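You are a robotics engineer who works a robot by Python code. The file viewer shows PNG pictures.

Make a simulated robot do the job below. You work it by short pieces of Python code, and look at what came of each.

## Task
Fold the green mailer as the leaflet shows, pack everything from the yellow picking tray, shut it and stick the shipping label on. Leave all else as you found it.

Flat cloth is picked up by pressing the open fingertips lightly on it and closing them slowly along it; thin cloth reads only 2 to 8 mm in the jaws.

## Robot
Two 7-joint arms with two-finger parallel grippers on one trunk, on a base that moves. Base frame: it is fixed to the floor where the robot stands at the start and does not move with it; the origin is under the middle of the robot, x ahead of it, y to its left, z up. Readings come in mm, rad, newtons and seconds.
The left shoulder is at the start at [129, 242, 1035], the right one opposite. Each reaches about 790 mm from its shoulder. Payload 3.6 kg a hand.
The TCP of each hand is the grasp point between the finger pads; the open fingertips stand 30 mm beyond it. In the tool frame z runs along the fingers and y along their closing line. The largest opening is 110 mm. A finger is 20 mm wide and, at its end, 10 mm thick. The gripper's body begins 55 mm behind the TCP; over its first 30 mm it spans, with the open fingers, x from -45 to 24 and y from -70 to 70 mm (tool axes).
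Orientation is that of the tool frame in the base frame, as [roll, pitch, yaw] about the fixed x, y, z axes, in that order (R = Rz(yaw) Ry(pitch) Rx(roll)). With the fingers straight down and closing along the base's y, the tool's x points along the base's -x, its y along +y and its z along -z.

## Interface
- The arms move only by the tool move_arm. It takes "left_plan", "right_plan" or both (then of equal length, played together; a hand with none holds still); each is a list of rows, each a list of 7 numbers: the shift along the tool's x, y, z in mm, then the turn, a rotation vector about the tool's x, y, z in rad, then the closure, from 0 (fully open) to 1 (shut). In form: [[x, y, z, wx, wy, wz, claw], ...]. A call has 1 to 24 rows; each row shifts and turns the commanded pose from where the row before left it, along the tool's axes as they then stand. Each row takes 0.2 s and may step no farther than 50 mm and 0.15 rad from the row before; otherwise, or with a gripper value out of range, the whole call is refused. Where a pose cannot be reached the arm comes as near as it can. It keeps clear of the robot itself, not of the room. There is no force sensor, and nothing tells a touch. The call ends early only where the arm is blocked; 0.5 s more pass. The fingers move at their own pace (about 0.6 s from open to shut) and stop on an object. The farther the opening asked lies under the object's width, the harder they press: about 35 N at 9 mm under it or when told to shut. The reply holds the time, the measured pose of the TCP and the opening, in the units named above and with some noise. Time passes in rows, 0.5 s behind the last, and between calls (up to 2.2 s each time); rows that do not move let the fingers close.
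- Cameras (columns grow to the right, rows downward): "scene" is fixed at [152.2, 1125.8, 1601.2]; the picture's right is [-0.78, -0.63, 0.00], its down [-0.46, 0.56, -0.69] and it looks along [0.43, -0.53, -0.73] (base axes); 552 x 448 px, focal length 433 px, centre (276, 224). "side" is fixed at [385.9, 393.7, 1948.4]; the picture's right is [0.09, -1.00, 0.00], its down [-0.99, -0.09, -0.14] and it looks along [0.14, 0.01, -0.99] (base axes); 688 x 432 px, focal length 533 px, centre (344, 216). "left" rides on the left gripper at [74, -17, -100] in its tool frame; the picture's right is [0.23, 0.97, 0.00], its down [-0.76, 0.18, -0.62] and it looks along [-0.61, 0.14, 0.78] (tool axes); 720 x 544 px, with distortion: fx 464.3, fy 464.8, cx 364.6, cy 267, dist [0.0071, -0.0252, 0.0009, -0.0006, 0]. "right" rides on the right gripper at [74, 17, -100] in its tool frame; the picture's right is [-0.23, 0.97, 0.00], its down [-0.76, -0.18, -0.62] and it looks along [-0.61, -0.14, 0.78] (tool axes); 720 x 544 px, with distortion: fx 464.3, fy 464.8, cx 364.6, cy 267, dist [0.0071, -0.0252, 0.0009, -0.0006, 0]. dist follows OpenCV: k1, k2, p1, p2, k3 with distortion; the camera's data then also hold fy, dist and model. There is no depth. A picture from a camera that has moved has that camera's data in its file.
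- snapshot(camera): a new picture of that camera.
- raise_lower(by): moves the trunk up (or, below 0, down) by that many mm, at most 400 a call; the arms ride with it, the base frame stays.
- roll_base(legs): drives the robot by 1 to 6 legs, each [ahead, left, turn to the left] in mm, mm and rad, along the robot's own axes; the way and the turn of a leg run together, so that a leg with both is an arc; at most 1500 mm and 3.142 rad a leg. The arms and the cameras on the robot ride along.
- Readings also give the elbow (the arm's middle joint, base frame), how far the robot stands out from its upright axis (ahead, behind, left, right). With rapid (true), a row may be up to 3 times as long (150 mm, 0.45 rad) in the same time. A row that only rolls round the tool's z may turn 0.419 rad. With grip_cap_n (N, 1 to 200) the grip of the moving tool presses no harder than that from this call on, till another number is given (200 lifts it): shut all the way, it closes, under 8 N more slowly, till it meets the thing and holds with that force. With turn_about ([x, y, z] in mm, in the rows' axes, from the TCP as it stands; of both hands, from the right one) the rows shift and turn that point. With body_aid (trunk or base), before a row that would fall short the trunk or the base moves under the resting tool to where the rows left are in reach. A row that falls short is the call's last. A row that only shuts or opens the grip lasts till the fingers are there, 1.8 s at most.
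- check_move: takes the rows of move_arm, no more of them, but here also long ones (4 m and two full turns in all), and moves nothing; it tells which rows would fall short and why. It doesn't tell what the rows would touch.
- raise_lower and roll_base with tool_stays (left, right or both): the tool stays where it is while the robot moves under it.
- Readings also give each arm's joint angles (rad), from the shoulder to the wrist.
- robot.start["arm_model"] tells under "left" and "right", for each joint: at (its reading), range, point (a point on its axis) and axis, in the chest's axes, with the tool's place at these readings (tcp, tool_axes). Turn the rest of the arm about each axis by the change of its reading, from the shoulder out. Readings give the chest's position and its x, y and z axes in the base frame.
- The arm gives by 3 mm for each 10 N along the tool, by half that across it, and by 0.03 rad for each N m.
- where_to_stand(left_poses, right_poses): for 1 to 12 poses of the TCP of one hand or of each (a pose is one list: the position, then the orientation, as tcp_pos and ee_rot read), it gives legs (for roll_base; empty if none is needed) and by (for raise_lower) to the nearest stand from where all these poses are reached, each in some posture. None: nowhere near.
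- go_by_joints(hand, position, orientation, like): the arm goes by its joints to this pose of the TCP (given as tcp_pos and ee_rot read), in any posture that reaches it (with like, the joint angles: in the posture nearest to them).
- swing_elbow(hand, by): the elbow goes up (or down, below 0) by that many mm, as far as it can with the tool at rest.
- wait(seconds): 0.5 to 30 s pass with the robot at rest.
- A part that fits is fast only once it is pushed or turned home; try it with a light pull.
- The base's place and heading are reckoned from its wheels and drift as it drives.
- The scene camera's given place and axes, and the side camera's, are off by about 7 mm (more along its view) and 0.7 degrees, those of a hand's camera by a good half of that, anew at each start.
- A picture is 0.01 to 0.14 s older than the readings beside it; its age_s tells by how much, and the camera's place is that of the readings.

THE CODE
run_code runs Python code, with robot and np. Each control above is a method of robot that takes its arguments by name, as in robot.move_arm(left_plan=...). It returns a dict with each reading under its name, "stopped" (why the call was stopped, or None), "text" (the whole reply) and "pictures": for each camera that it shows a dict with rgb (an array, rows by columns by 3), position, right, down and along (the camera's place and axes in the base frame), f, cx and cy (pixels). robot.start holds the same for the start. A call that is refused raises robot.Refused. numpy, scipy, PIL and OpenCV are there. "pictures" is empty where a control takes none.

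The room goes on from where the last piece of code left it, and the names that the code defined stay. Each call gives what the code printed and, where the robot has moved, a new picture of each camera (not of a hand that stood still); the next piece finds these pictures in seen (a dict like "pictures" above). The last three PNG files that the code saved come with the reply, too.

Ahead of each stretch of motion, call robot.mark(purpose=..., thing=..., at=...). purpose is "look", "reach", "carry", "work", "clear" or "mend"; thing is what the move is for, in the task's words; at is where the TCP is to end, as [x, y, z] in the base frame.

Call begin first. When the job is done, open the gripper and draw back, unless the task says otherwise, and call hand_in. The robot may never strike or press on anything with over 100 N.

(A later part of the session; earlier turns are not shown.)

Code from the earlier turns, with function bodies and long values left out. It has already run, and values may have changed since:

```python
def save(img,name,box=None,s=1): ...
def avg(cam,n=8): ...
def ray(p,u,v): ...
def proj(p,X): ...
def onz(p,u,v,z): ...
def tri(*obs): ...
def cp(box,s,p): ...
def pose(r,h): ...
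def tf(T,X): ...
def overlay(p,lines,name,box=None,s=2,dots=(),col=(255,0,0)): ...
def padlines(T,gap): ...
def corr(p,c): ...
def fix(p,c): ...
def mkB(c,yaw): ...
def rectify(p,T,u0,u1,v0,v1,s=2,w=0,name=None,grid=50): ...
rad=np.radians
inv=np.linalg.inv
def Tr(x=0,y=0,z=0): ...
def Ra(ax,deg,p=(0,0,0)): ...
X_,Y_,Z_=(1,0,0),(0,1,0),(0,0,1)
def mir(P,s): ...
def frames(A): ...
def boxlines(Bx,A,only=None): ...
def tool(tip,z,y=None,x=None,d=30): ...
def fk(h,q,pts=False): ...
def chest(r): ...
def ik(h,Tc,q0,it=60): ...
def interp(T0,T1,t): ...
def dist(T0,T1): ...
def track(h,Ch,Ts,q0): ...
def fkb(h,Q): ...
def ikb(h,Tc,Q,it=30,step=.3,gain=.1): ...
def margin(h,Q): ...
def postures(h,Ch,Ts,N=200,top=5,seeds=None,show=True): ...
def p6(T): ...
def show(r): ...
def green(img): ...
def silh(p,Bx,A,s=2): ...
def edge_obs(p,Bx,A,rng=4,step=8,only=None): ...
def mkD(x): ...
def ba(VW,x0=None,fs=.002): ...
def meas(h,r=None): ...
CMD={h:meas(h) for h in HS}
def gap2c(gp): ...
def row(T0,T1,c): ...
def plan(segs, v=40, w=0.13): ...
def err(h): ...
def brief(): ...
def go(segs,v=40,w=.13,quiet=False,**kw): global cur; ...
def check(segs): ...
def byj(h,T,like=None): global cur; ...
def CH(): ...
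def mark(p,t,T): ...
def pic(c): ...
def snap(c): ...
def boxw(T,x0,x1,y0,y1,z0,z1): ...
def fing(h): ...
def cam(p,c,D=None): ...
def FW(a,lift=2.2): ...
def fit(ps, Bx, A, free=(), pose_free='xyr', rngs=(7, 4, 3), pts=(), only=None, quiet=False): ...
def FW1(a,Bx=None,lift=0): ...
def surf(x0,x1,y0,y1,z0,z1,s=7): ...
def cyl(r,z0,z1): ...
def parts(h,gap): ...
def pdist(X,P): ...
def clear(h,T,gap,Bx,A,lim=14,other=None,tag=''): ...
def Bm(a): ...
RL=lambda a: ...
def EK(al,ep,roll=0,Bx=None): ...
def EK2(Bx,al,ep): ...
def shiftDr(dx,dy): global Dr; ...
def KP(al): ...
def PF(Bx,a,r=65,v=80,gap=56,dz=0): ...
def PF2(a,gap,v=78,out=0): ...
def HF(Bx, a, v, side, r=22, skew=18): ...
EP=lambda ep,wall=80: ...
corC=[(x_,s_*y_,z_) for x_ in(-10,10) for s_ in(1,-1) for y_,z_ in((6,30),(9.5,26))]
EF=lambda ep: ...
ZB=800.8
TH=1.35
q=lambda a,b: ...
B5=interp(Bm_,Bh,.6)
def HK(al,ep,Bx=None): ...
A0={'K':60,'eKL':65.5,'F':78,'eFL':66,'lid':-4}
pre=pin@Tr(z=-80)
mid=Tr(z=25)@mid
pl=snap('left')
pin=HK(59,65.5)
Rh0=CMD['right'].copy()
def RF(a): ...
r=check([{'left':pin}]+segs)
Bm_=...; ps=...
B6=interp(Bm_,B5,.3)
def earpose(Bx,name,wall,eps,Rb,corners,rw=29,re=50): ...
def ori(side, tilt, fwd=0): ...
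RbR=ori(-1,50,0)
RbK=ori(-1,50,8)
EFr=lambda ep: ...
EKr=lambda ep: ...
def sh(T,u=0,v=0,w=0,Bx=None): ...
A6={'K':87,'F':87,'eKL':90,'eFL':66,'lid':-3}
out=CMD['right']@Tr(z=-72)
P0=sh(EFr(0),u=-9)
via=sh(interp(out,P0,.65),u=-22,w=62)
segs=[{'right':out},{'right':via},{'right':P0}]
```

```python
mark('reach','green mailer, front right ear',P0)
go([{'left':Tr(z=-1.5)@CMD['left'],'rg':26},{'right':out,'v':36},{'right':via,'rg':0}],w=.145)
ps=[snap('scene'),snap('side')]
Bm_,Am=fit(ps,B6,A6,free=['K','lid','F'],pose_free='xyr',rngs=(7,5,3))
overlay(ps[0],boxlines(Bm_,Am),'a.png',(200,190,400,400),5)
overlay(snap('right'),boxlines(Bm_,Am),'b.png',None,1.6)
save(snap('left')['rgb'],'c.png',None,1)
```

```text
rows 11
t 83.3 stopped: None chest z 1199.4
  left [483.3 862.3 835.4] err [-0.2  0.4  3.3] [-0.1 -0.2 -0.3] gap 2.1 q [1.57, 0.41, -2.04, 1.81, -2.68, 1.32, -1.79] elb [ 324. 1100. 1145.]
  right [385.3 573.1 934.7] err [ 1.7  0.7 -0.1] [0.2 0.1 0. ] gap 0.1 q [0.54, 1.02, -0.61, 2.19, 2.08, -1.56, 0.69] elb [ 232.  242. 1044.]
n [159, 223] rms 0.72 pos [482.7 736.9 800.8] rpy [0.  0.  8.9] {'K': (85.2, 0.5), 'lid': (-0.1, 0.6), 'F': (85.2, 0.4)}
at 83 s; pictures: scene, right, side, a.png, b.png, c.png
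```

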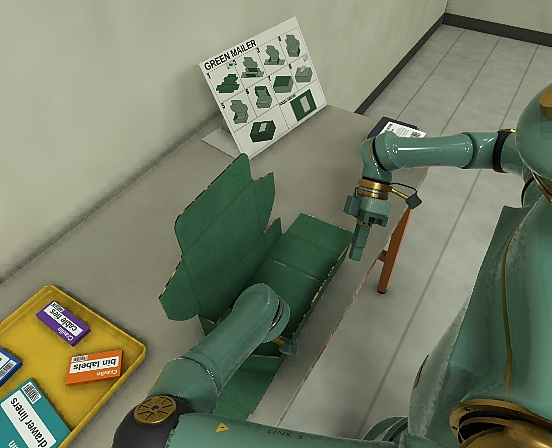

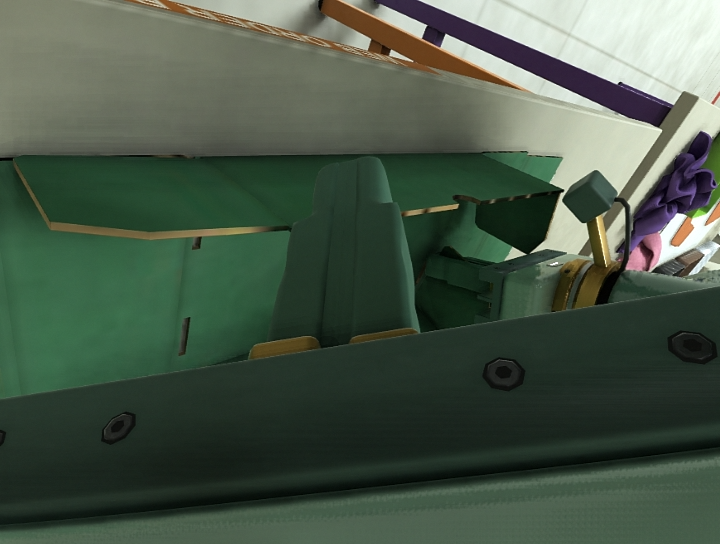

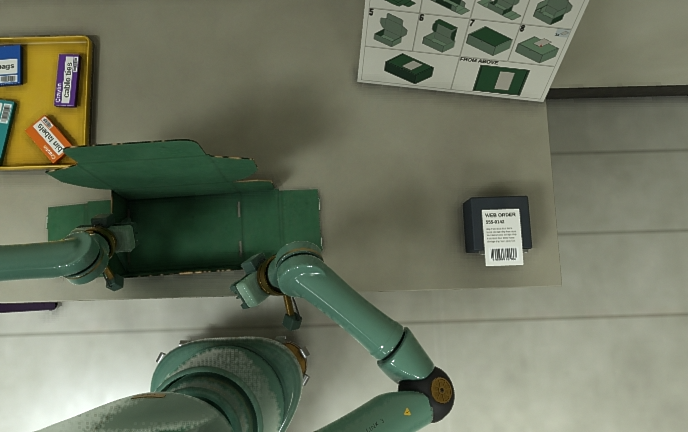

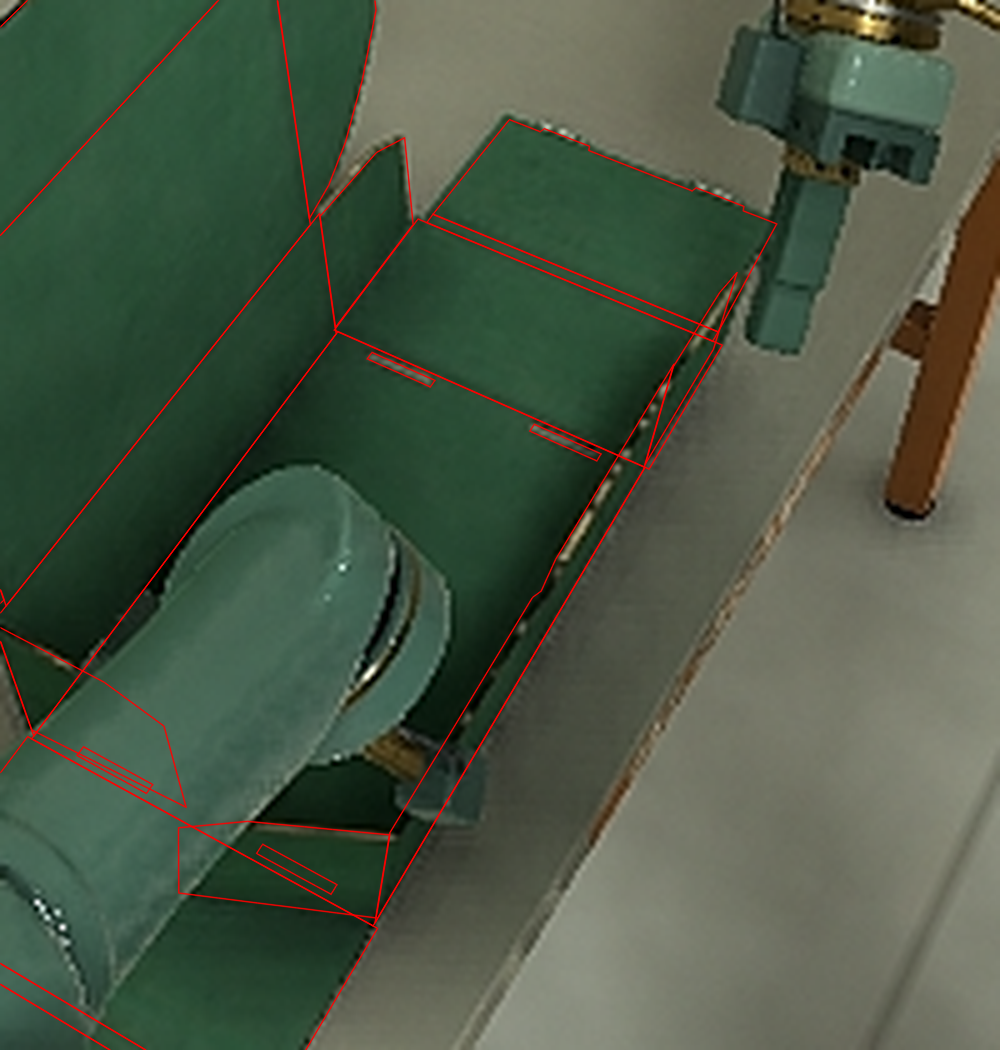

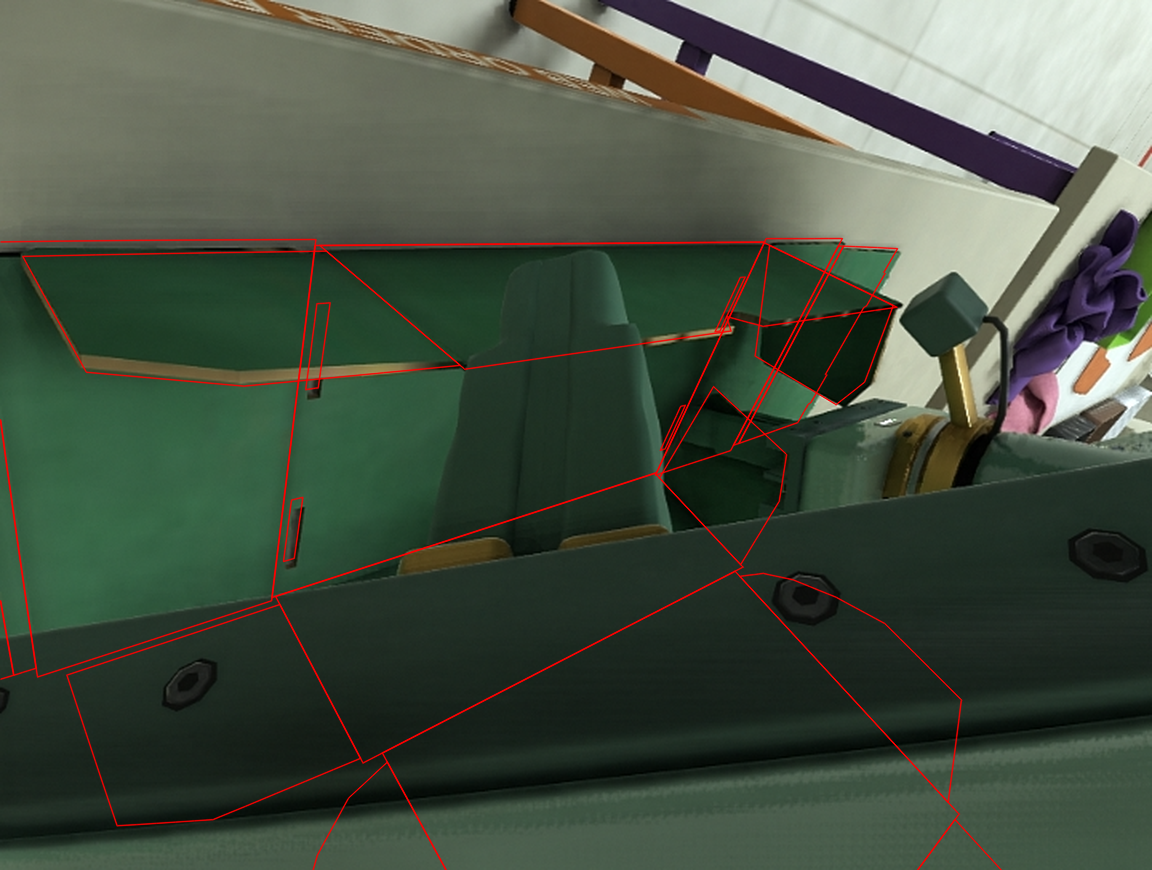

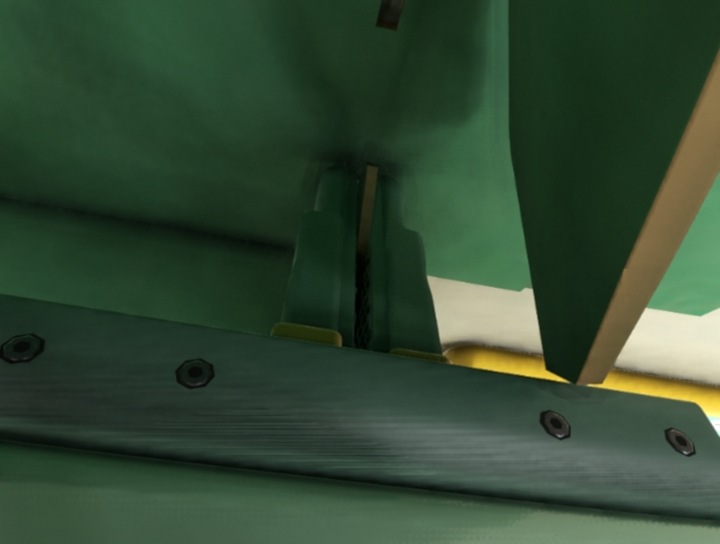

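```python
B6=Bm_.copy()
EFr=lambda ep: earpose(B6,'eFR',84.5,ep,RbR,corC,rw=30,re=52)
EKr=lambda ep: earpose(B6,'eKR',86,ep,RbK,corC,rw=30,re=52)
P0=sh(EFr(0),u=-8); K0=sh(EKr(0),u=8)
segs=[{'right':sh(P0,w=30,u=-6)},{'right':P0,'v':30}]+[{'right':EFr(ep)} for ep in np.linspace(12,138,9)]+[{'n':1}]+[{'right':EFr(ep)} for ep in(120,102,84,68,54)]
segs+=[{'right':sh(interp(EFr(54),K0,.55),v=-42,w=8)},{'right':sh(K0,v=-44,w=8,u=4),'v':35}]
for a_,b_ in zip(segs[-3:],segs[-2:]):
    for t in(.3,.6,.8,1): clear('right',interp(a_['right'],b_['right'],t),0,B6,dict(A6,eFR=66),12,tag='way')
mark('work','green mailer, front right ear',EFr(138))
go(segs)
ps=[snap('scene'),snap('side')]
Bm_,Am=fit(ps,B6,dict(A6,eFR=66),free=['K','lid','F'],pose_free='xyr',rngs=(7,5,3))
overlay(ps[0],boxlines(Bm_,Am),'a.png',(200,150,400,380),5)
overlay(snap('right'),boxlines(Bm_,Am),'b.png',None,1.6)
```

```text
way 
way 
way 
way 
way 
way f+/eKR 11
way f+/eKR 11
way 
rows 28
t 90.5 stopped: None chest z 1199.9
  left [482.9 862.3 835.4] err [-0.6  0.4  3.3] [-0.2 -0.3 -0.1] gap 2.1 q [1.57, 0.41, -2.04, 1.81, -2.68, 1.32, -1.79] elb [ 324. 1100. 1145.]
  right [624.2 514.1 854.7] err [ 2.9  0.  -0.4] [-0.1  0.1  0.4] gap 0.1 q [0.91, 0.59, -0.61, 0.9, 2.2, -1.65, 0.42] elb [ 332.  353. 1020.]
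n [176, 221] rms 0.71 pos [486.6 735.4 800.8] rpy [ 0.   0.  10.6] {'K': (86.1, 0.4), 'lid': (-1.3, 0.6), 'F': (84.6, 0.4)}
at 90 s; pictures: scene, right, side, a.png, b.png
```

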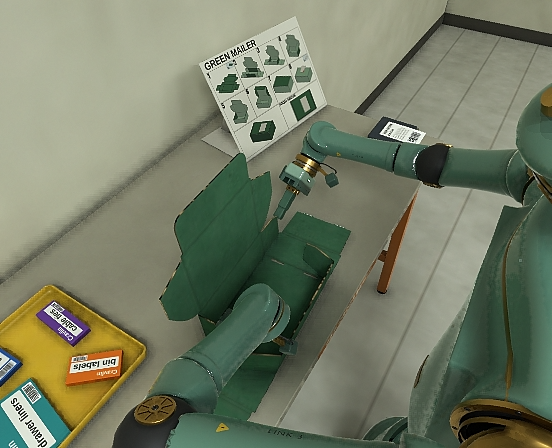

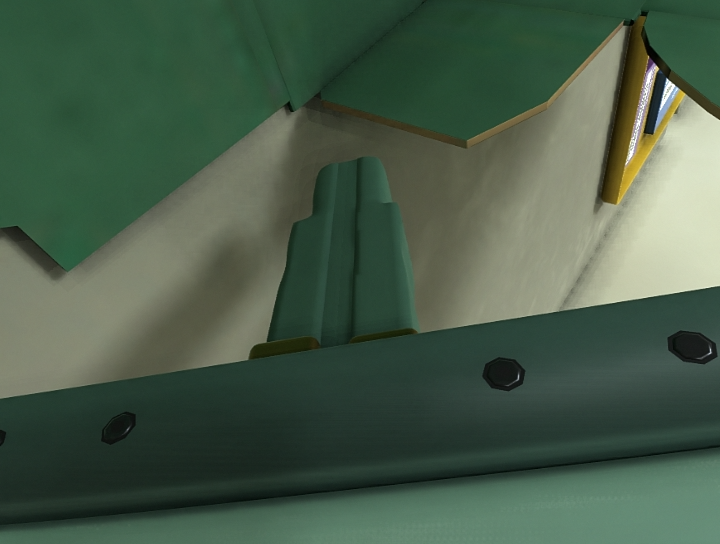

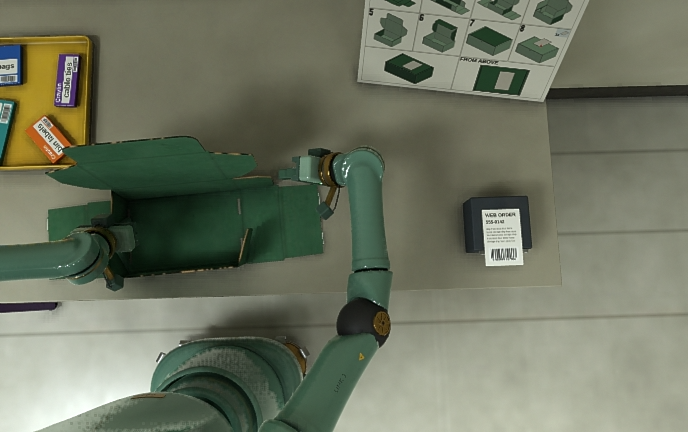

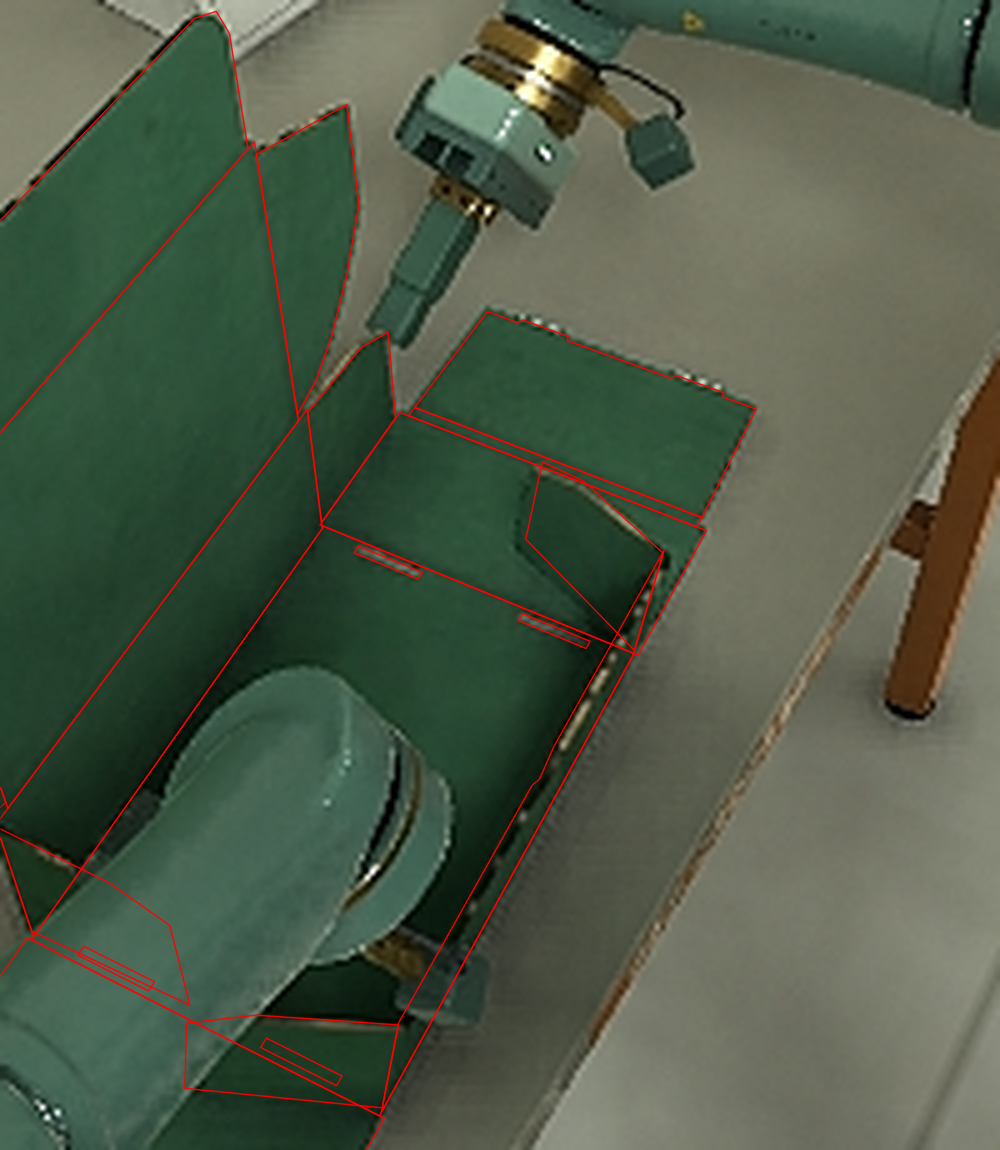

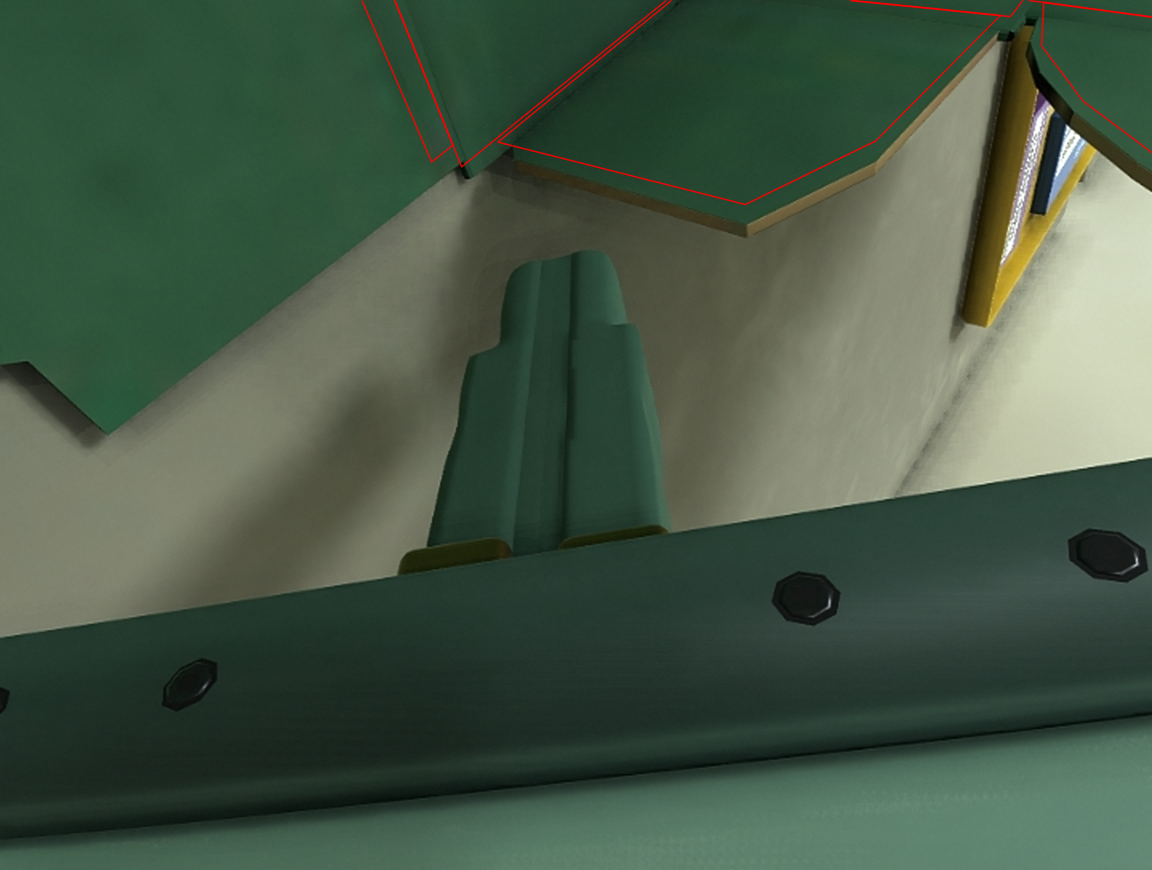

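```python
Bold=B6.copy(); B6=Bm_.copy()
EKr=lambda ep: earpose(B6,'eKR',86,ep,RbK,corC,rw=30,re=52)
K0=sh(EKr(0),u=11)
Lh=Bold@Ra((0,-1,0),.9,(80.5,0,0))@inv(Bold)@CMD['left']
segs=[{'right':sh(K0,v=-36,w=6,u=2),'left':Lh},{'right':K0,'v':25}]+[{'right':EKr(ep)} for ep in np.linspace(10,140,9)]+[{'n':1}]+[{'right':EKr(ep)} for ep in(122,104,86,70,54)]
# scoop pose: inner finger of the half-open hand in front of the panel's outer edge
def RP(side,tilt,v,w,gap,u=0,Bx=None):
    # v,w: place of the inner finger's outer (box-side) tip corner; |v| measured outward
    Rb=ori(side,tilt); T=np.eye(4); T[:3,:3]=Rb; yin=-side*np.sign(Rb[1,1])
    T[:3,3]=np.array([u,side*v,w])-Rb@np.array([0,yin*(gap/2+8.5),28.5]); return (B6 if Bx is None else Bx)@T
S0_=RP(-1,45,312,40,0)
segs+=[{'right':sh(EKr(54),v=-25,w=12)},{'right':S0_}]
r=check([s for s in segs if 'right' in s])
if 'every row' in r['text']:
    mark('work','green mailer, back right ear',EKr(140))
    go(segs)
    ps=[snap('scene'),snap('side')]
    Bm_,Am=fit(ps,B6,dict(A6,eFR=68,eKR=68,F=85),free=['K','lid','F'],pose_free='xyr',rngs=(10,5,3))
    overlay(ps[0],boxlines(Bm_,Am),'a.png',(200,150,400,380),5)
    overlay(snap('right'),boxlines(Bm_,Am),'b.png',None,1.6)
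```

```text
every row is in reach
rows 23
t 95.6 stopped: None chest z 1200.1
  left [482.7 860.9 834.2] err [-0.3 -1.   3. ] [-0.1  0.6 -0.1] gap 2.1 q [1.57, 0.4, -2.04, 1.81, -2.69, 1.32, -1.79] elb [ 324. 1097. 1142.]
  right [549.8 402.3 855.8] err [ 0.8 -0.8  0.9] [-0.1 -0.1  0.3] gap 0.1 q [0.8, 0.87, -0.63, 1.05, 2.41, -1.89, 0.43] elb [ 283.  280. 1042.]
n [171, 235] rms 0.86 pos [484.8 735.5 800.8] rpy [ 0.   0.  10.2] {'K': (86.9, 0.6), 'lid': (-2.3, 0.8), 'F': (84.7, 0.4)}
at 96 s; pictures: scene, right, side, a.png, b.png
```

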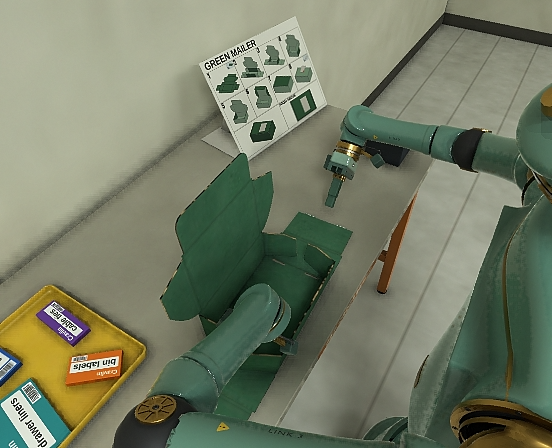

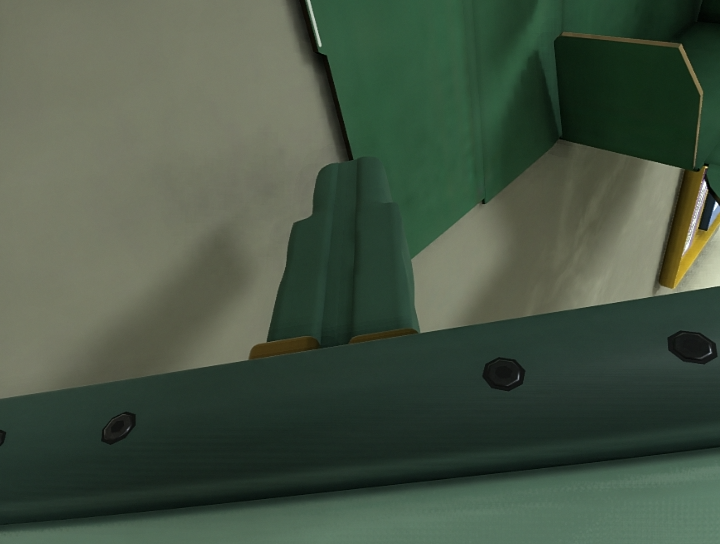

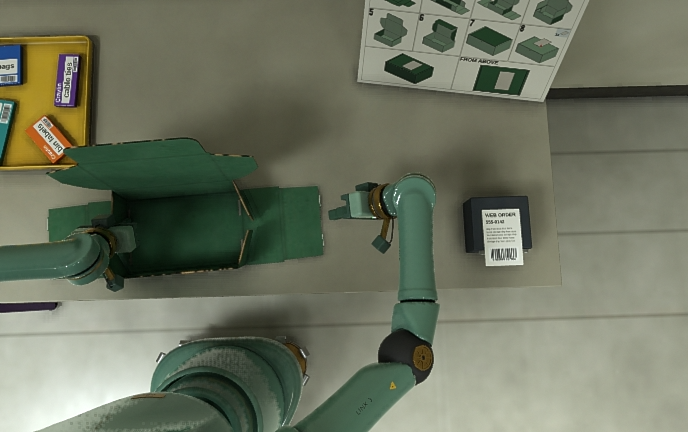

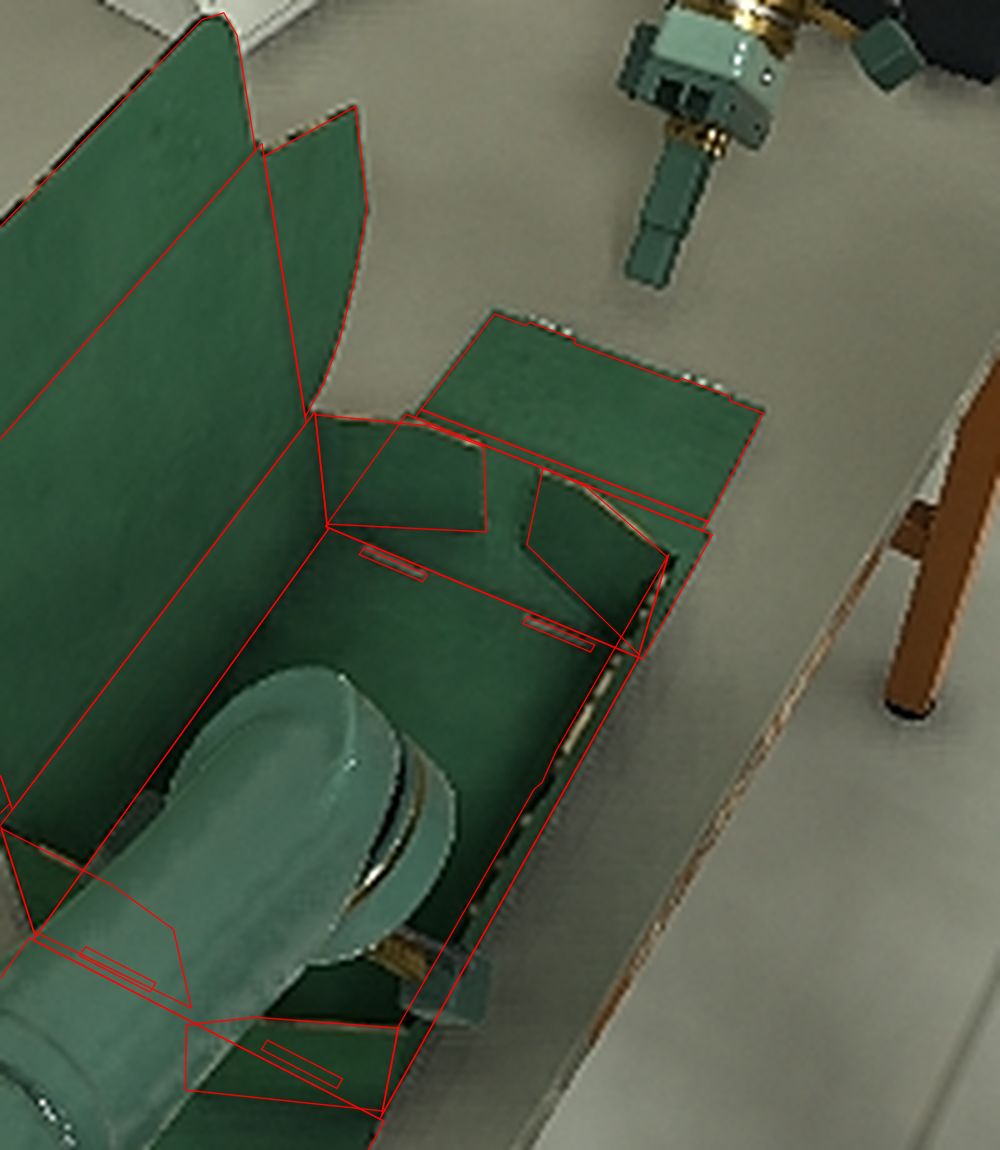

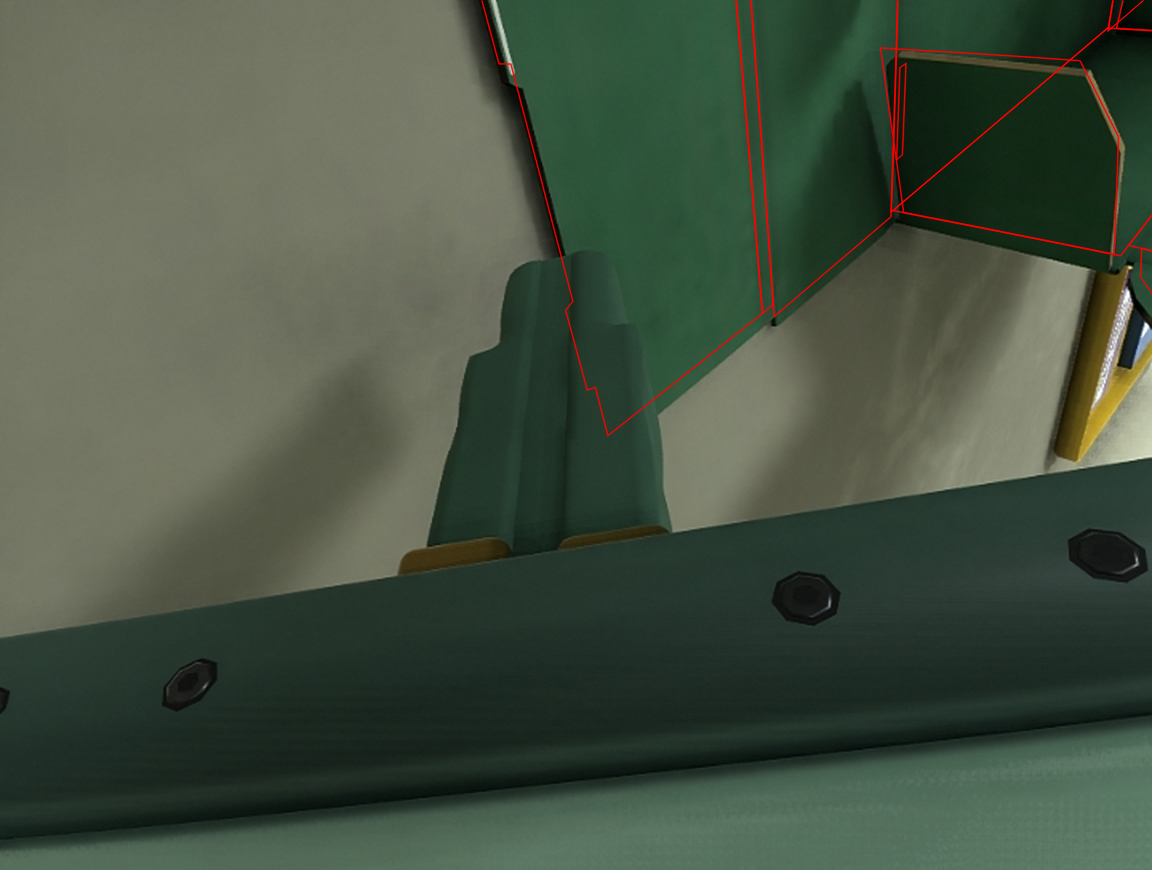

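```python
B6=Tr(1,.5)@Bm_
Lhold=CMD['left'].copy()
TL_=lambda a: B6@Ra(X_,-a,(0,123.5,-TH))@inv(B6)
segs=[{'left':TL_(5.3)@Lhold,'right':RP(-1,45,305,17,0),'n':3}]
clear('right',RP(-1,45,275,17,0),0,B6,{},12)
mark('reach','green mailer, right side wall',RP(-1,45,275,17,0))
go(segs)
ps=[snap('scene'),snap('side')]
Bt,At=fit(ps,TL_(5.3)@B6,dict(A6,eFR=68,eKR=68,F=85,oL=5),free=['K','lid','oR'],pose_free='xyar',rngs=(10,5,3))
overlay(ps[0],boxlines(Bt,At),'a.png',(200,150,400,380),5)
overlay(snap('right'),boxlines(Bt,At),'b.png',None,1.6)
print(tf(inv(B6)@Bt@frames(At)['iR'],[0,-291,0]))
```

```text
f+/table 11, f+/iR 10, f-/table 4, f-/iR 3
rows 3
t 96.6 stopped: None chest z 1200.0
  left [482.2 863.9 834.8] err [-0.3 -0.8  3.8] [ 0.5  0.7 -0.2] gap 2.1 q [1.54, 0.47, -2.01, 1.84, -2.7, 1.25, -1.76] elb [ 313. 1117. 1138.]
  right [545.  410.5 830.9] err [ 0.7  0.5 -1. ] [-0.1 -0.1  0.3] gap 0.1 q [0.75, 0.84, -0.62, 1.04, 2.36, -1.83, 0.39] elb [ 283.  283. 1030.]
n [172, 236] rms 0.83 pos [484.6 736.8 812.2] rpy [-4.2  0.  10.4] {'K': (87.0, 0.6), 'lid': (-2.3, 0.8), 'oR': (1.0, 0.5)}
[   0.1 -289.    35.4]
at 97 s; pictures: scene, right, left, side, a.png, b.png
```

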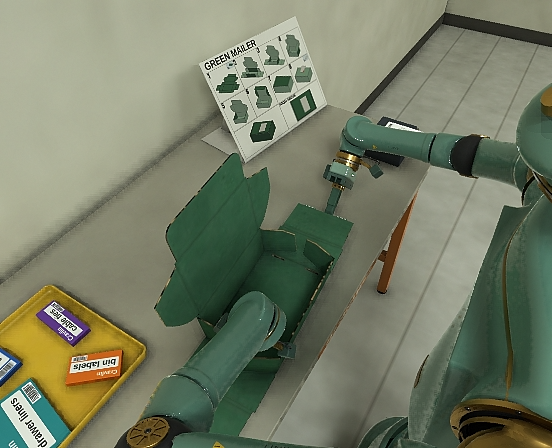

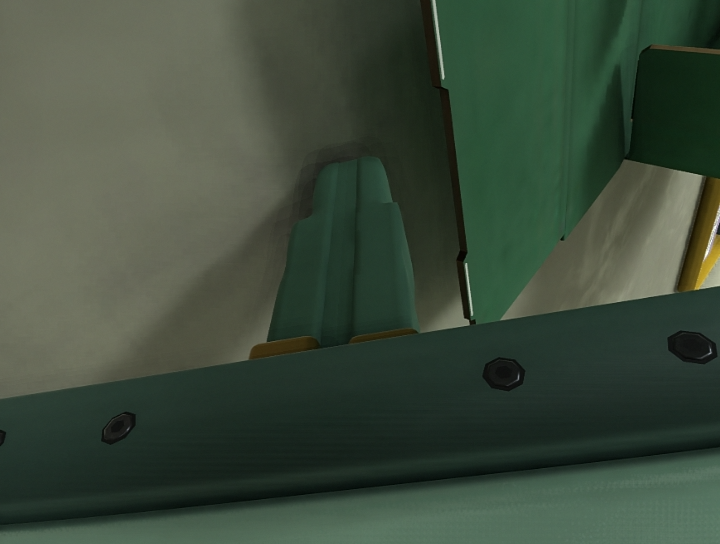

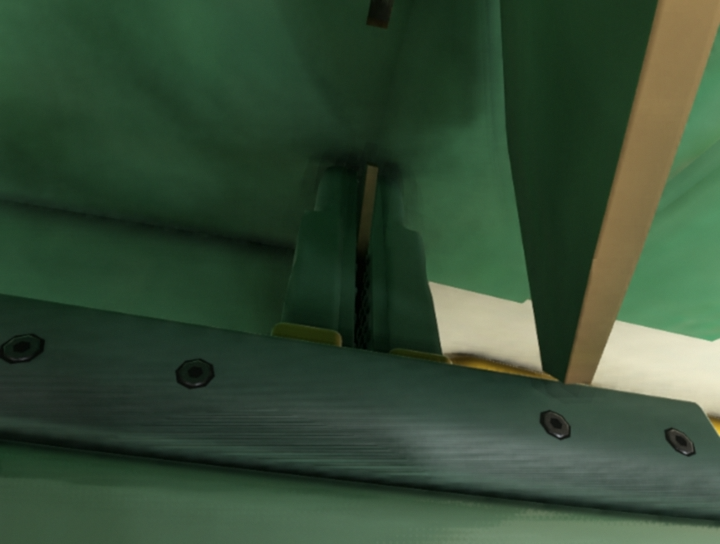

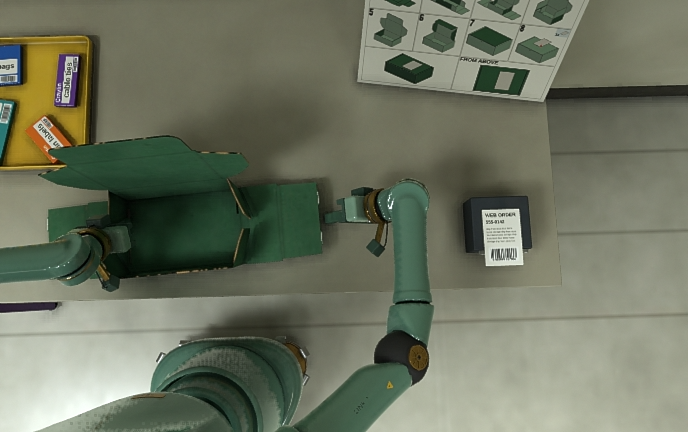

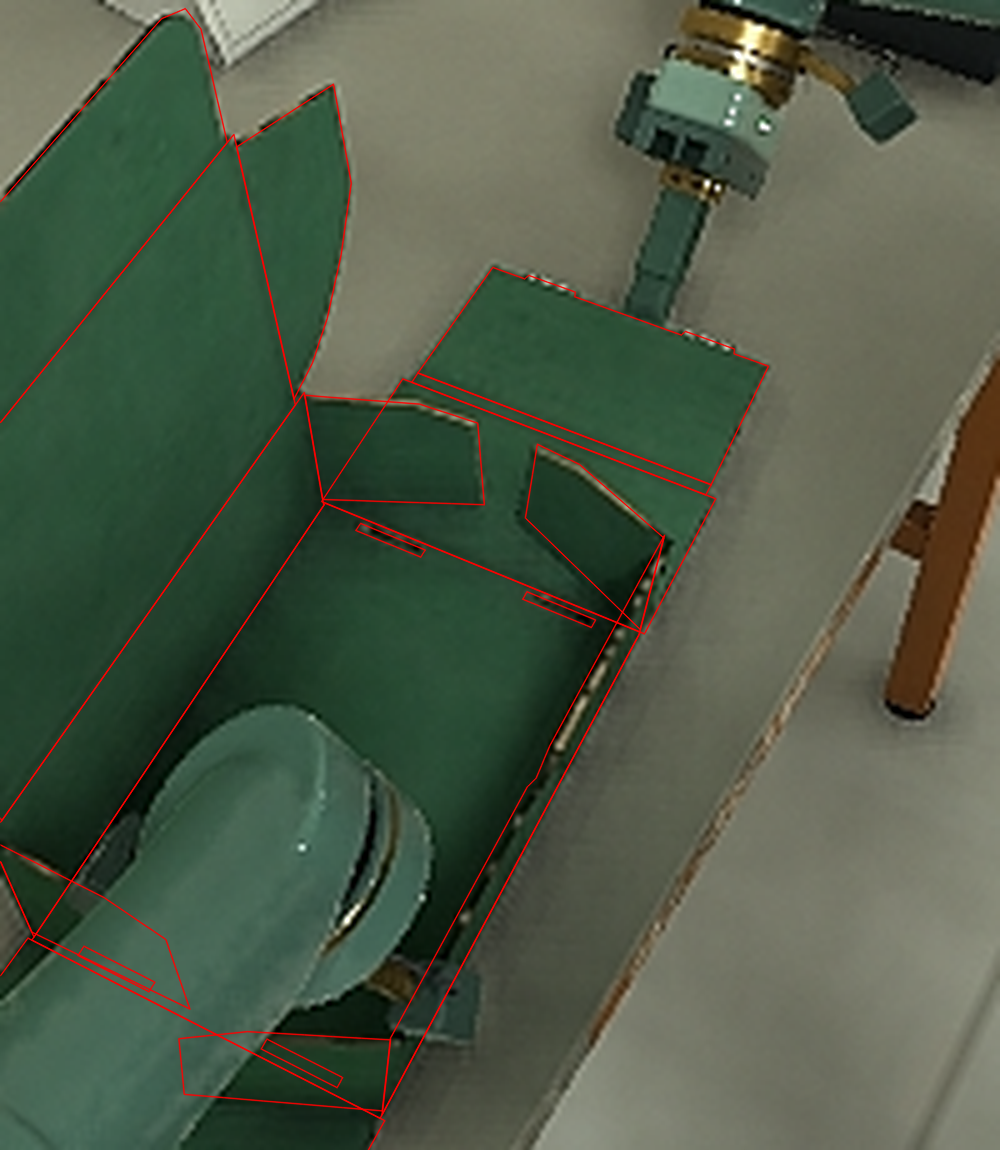

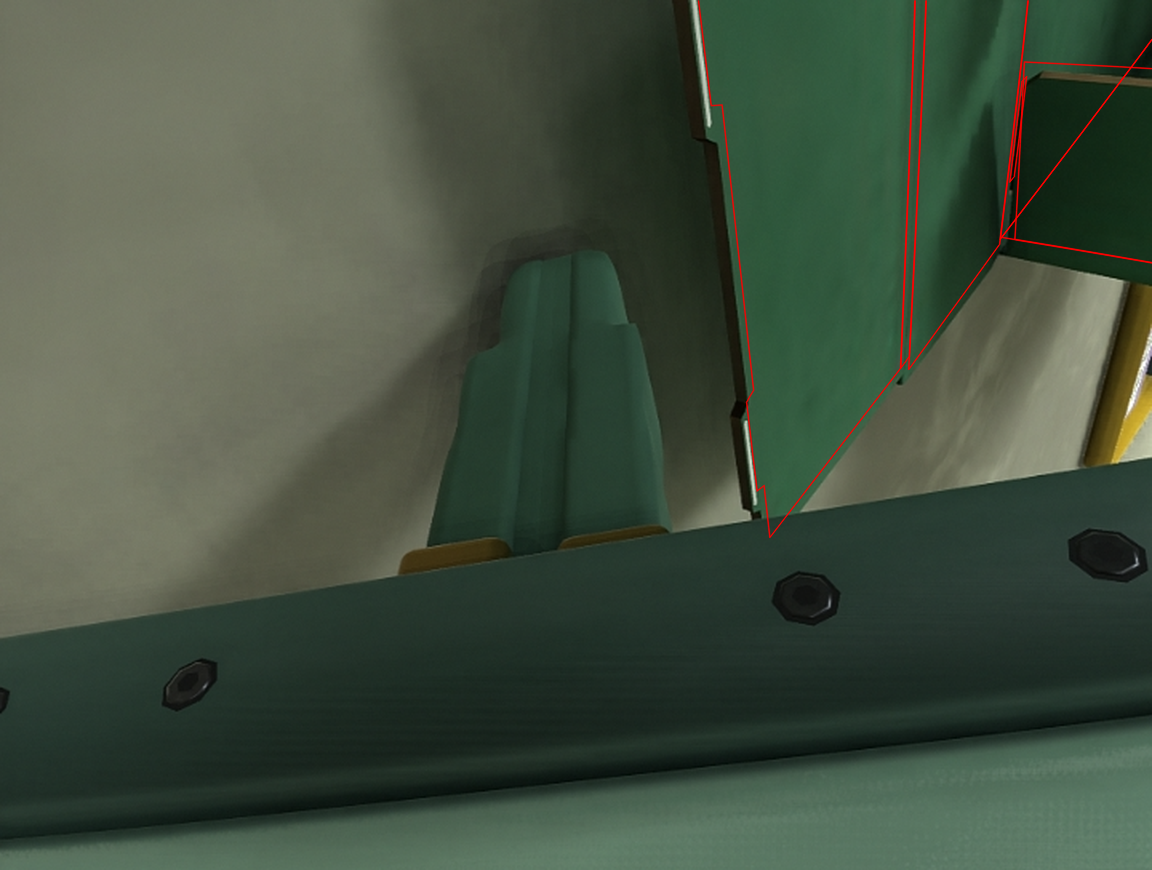

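```python
def raiseP(side,phi,gap=0):
    p=rad(phi)
    if phi<=45:
        v=123.5+167.5*np.cos(p)+TH*np.sin(p)-14.1; w=167.5*np.sin(p)-TH*np.cos(p)-14.1; t=45
    else:
        v=123.5+147.5*np.cos(p)+TH*np.sin(p); w=147.5*np.sin(p)-TH*np.cos(p); t=45-25*(phi-45)/45
    return RP(side,t,v,w,gap)
def rollP(side,psi,gap,phi=90,s=None,tilt=None,u=0):
    n_='L' if side>0 else 'R'
    if s is None: s=np.interp(psi,[40,95],[58.5,48])
    if tilt is None: tilt=np.interp(psi,[0,70],[20,0])
    Rb=ori(side,tilt); yin=-side*np.sign(Rb[1,1])
    F=frames({'o'+n_:phi,'t'+n_:psi/2,'i'+n_:psi/2})['i'+n_]; P=tf(F,[u,side*(212.5+s),-TH]); n=F[:3,2]
    C=np.array([(0,yin*(gap/2+y_),z_) for y_,z_ in((0,30),(6,30),(8.5,28.5),(9.5,26))])@Rb.T
    wgt=np.exp((C@n)/.8); wgt/=wgt.sum(); c=wgt@C; c=c+n*((C@n).max()-c@n)
    T=np.eye(4); T[:3,:3]=Rb; T[:3,3]=P-c; return B6@T
A6=dict(A6,F=85,eFR=90,eKR=90)
segs=[{'right':RP(-1,45,276,17,0),'v':15}]
segs+=[{'right':raiseP(-1,15),'left':TL_(3.5)@Lhold},{'right':raiseP(-1,22),'left':TL_(1.7)@Lhold},{'right':raiseP(-1,31),'left':Lhold},{'right':raiseP(-1,42)}]
segs+=[{'right':raiseP(-1,ph,gp),'rg':gp} for ph,gp in((52,14),(61,30),(70,46),(78,62),(85,76),(90,80))]
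segs+=[{'right':rollP(-1,ps_,80)} for ps_ in(10,22)]
print(dist(raiseP(-1,90,80),rollP(-1,0,80)))
for ps_,gp in((0,80),(60,80),(90,80),(135,45),(175,14)): clear('right',rollP(-1,ps_,gp),gp,B6,dict(A6,oR=90,tR=ps_/2,iR=ps_/2),12,other=(Lhold,3),tag=ps_)
r=check(segs+[{'right':rollP(-1,ps_,gp)} for ps_,gp in((60,80),(90,80),(135,45),(175,14))])
if 'every row' in r['text']:
    mark('work','green mailer, right side wall',rollP(-1,178,12))
    go(segs)
    ps=[snap('scene'),snap('side')]
    Bm_,Am=fit(ps,B6,dict(A6,oR=90,tR=11,iR=11),free=['K','lid'],pose_free='xyr',rngs=(7,5,3))
    overlay(ps[0],boxlines(Bm_,Am),'a.png',(220,140,400,360),5)
    overlay(snap('right'),boxlines(Bm_,Am),'b.png',None,1.6)
    overlay(ps[1],boxlines(Bm_,Am),'c.png',(150,140,330,310),6)
```

```text
(np.float64(1.2517647717272113), np.float64(0.0))
0 f+/iR 0, hands 186
60 f+/iR 0, hands 130
90 f+/iR 1, hands 120
135 f+/iR 1, f-/eFR 6, f-/eKR 6, f-/oR 4, f-/tR 4, f-/iR 10, hands 106
175 f+/eFR 11, f+/eKR 11, f+/tR 6, f+/iR 1, f-/eFR 3, f-/eKR 3, f-/oR 2, f-/tR 2, f-/iR 8, hands 119
every row is in reach
rows 14
t 99.8 stopped: None chest z 1199.8
  left [483.4 861.3 834.5] err [ 0.4 -0.6  3.3] [-0.2  0.5  0.3] gap 2.1 q [1.57, 0.4, -2.04, 1.81, -2.69, 1.33, -1.78] elb [ 324. 1100. 1145.]
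  right [513.5 583.8 958.7] err [ 0.2  1.  -1.6] [ 0.1 -0.3  0.1] gap 79.5 q [1.17, 0.76, -1.02, 1.81, 2.03, -1.98, 1.53] elb [ 349.  318. 1085.]
n [128, 158] rms 0.79 pos [485.1 735.1 800.8] rpy [ 0.   0.  10.3] {'K': (85.3, 0.6), 'lid': (-0.3, 0.8)}
at 100 s; pictures: scene, right, left, side, a.png, b.png, c.png
```

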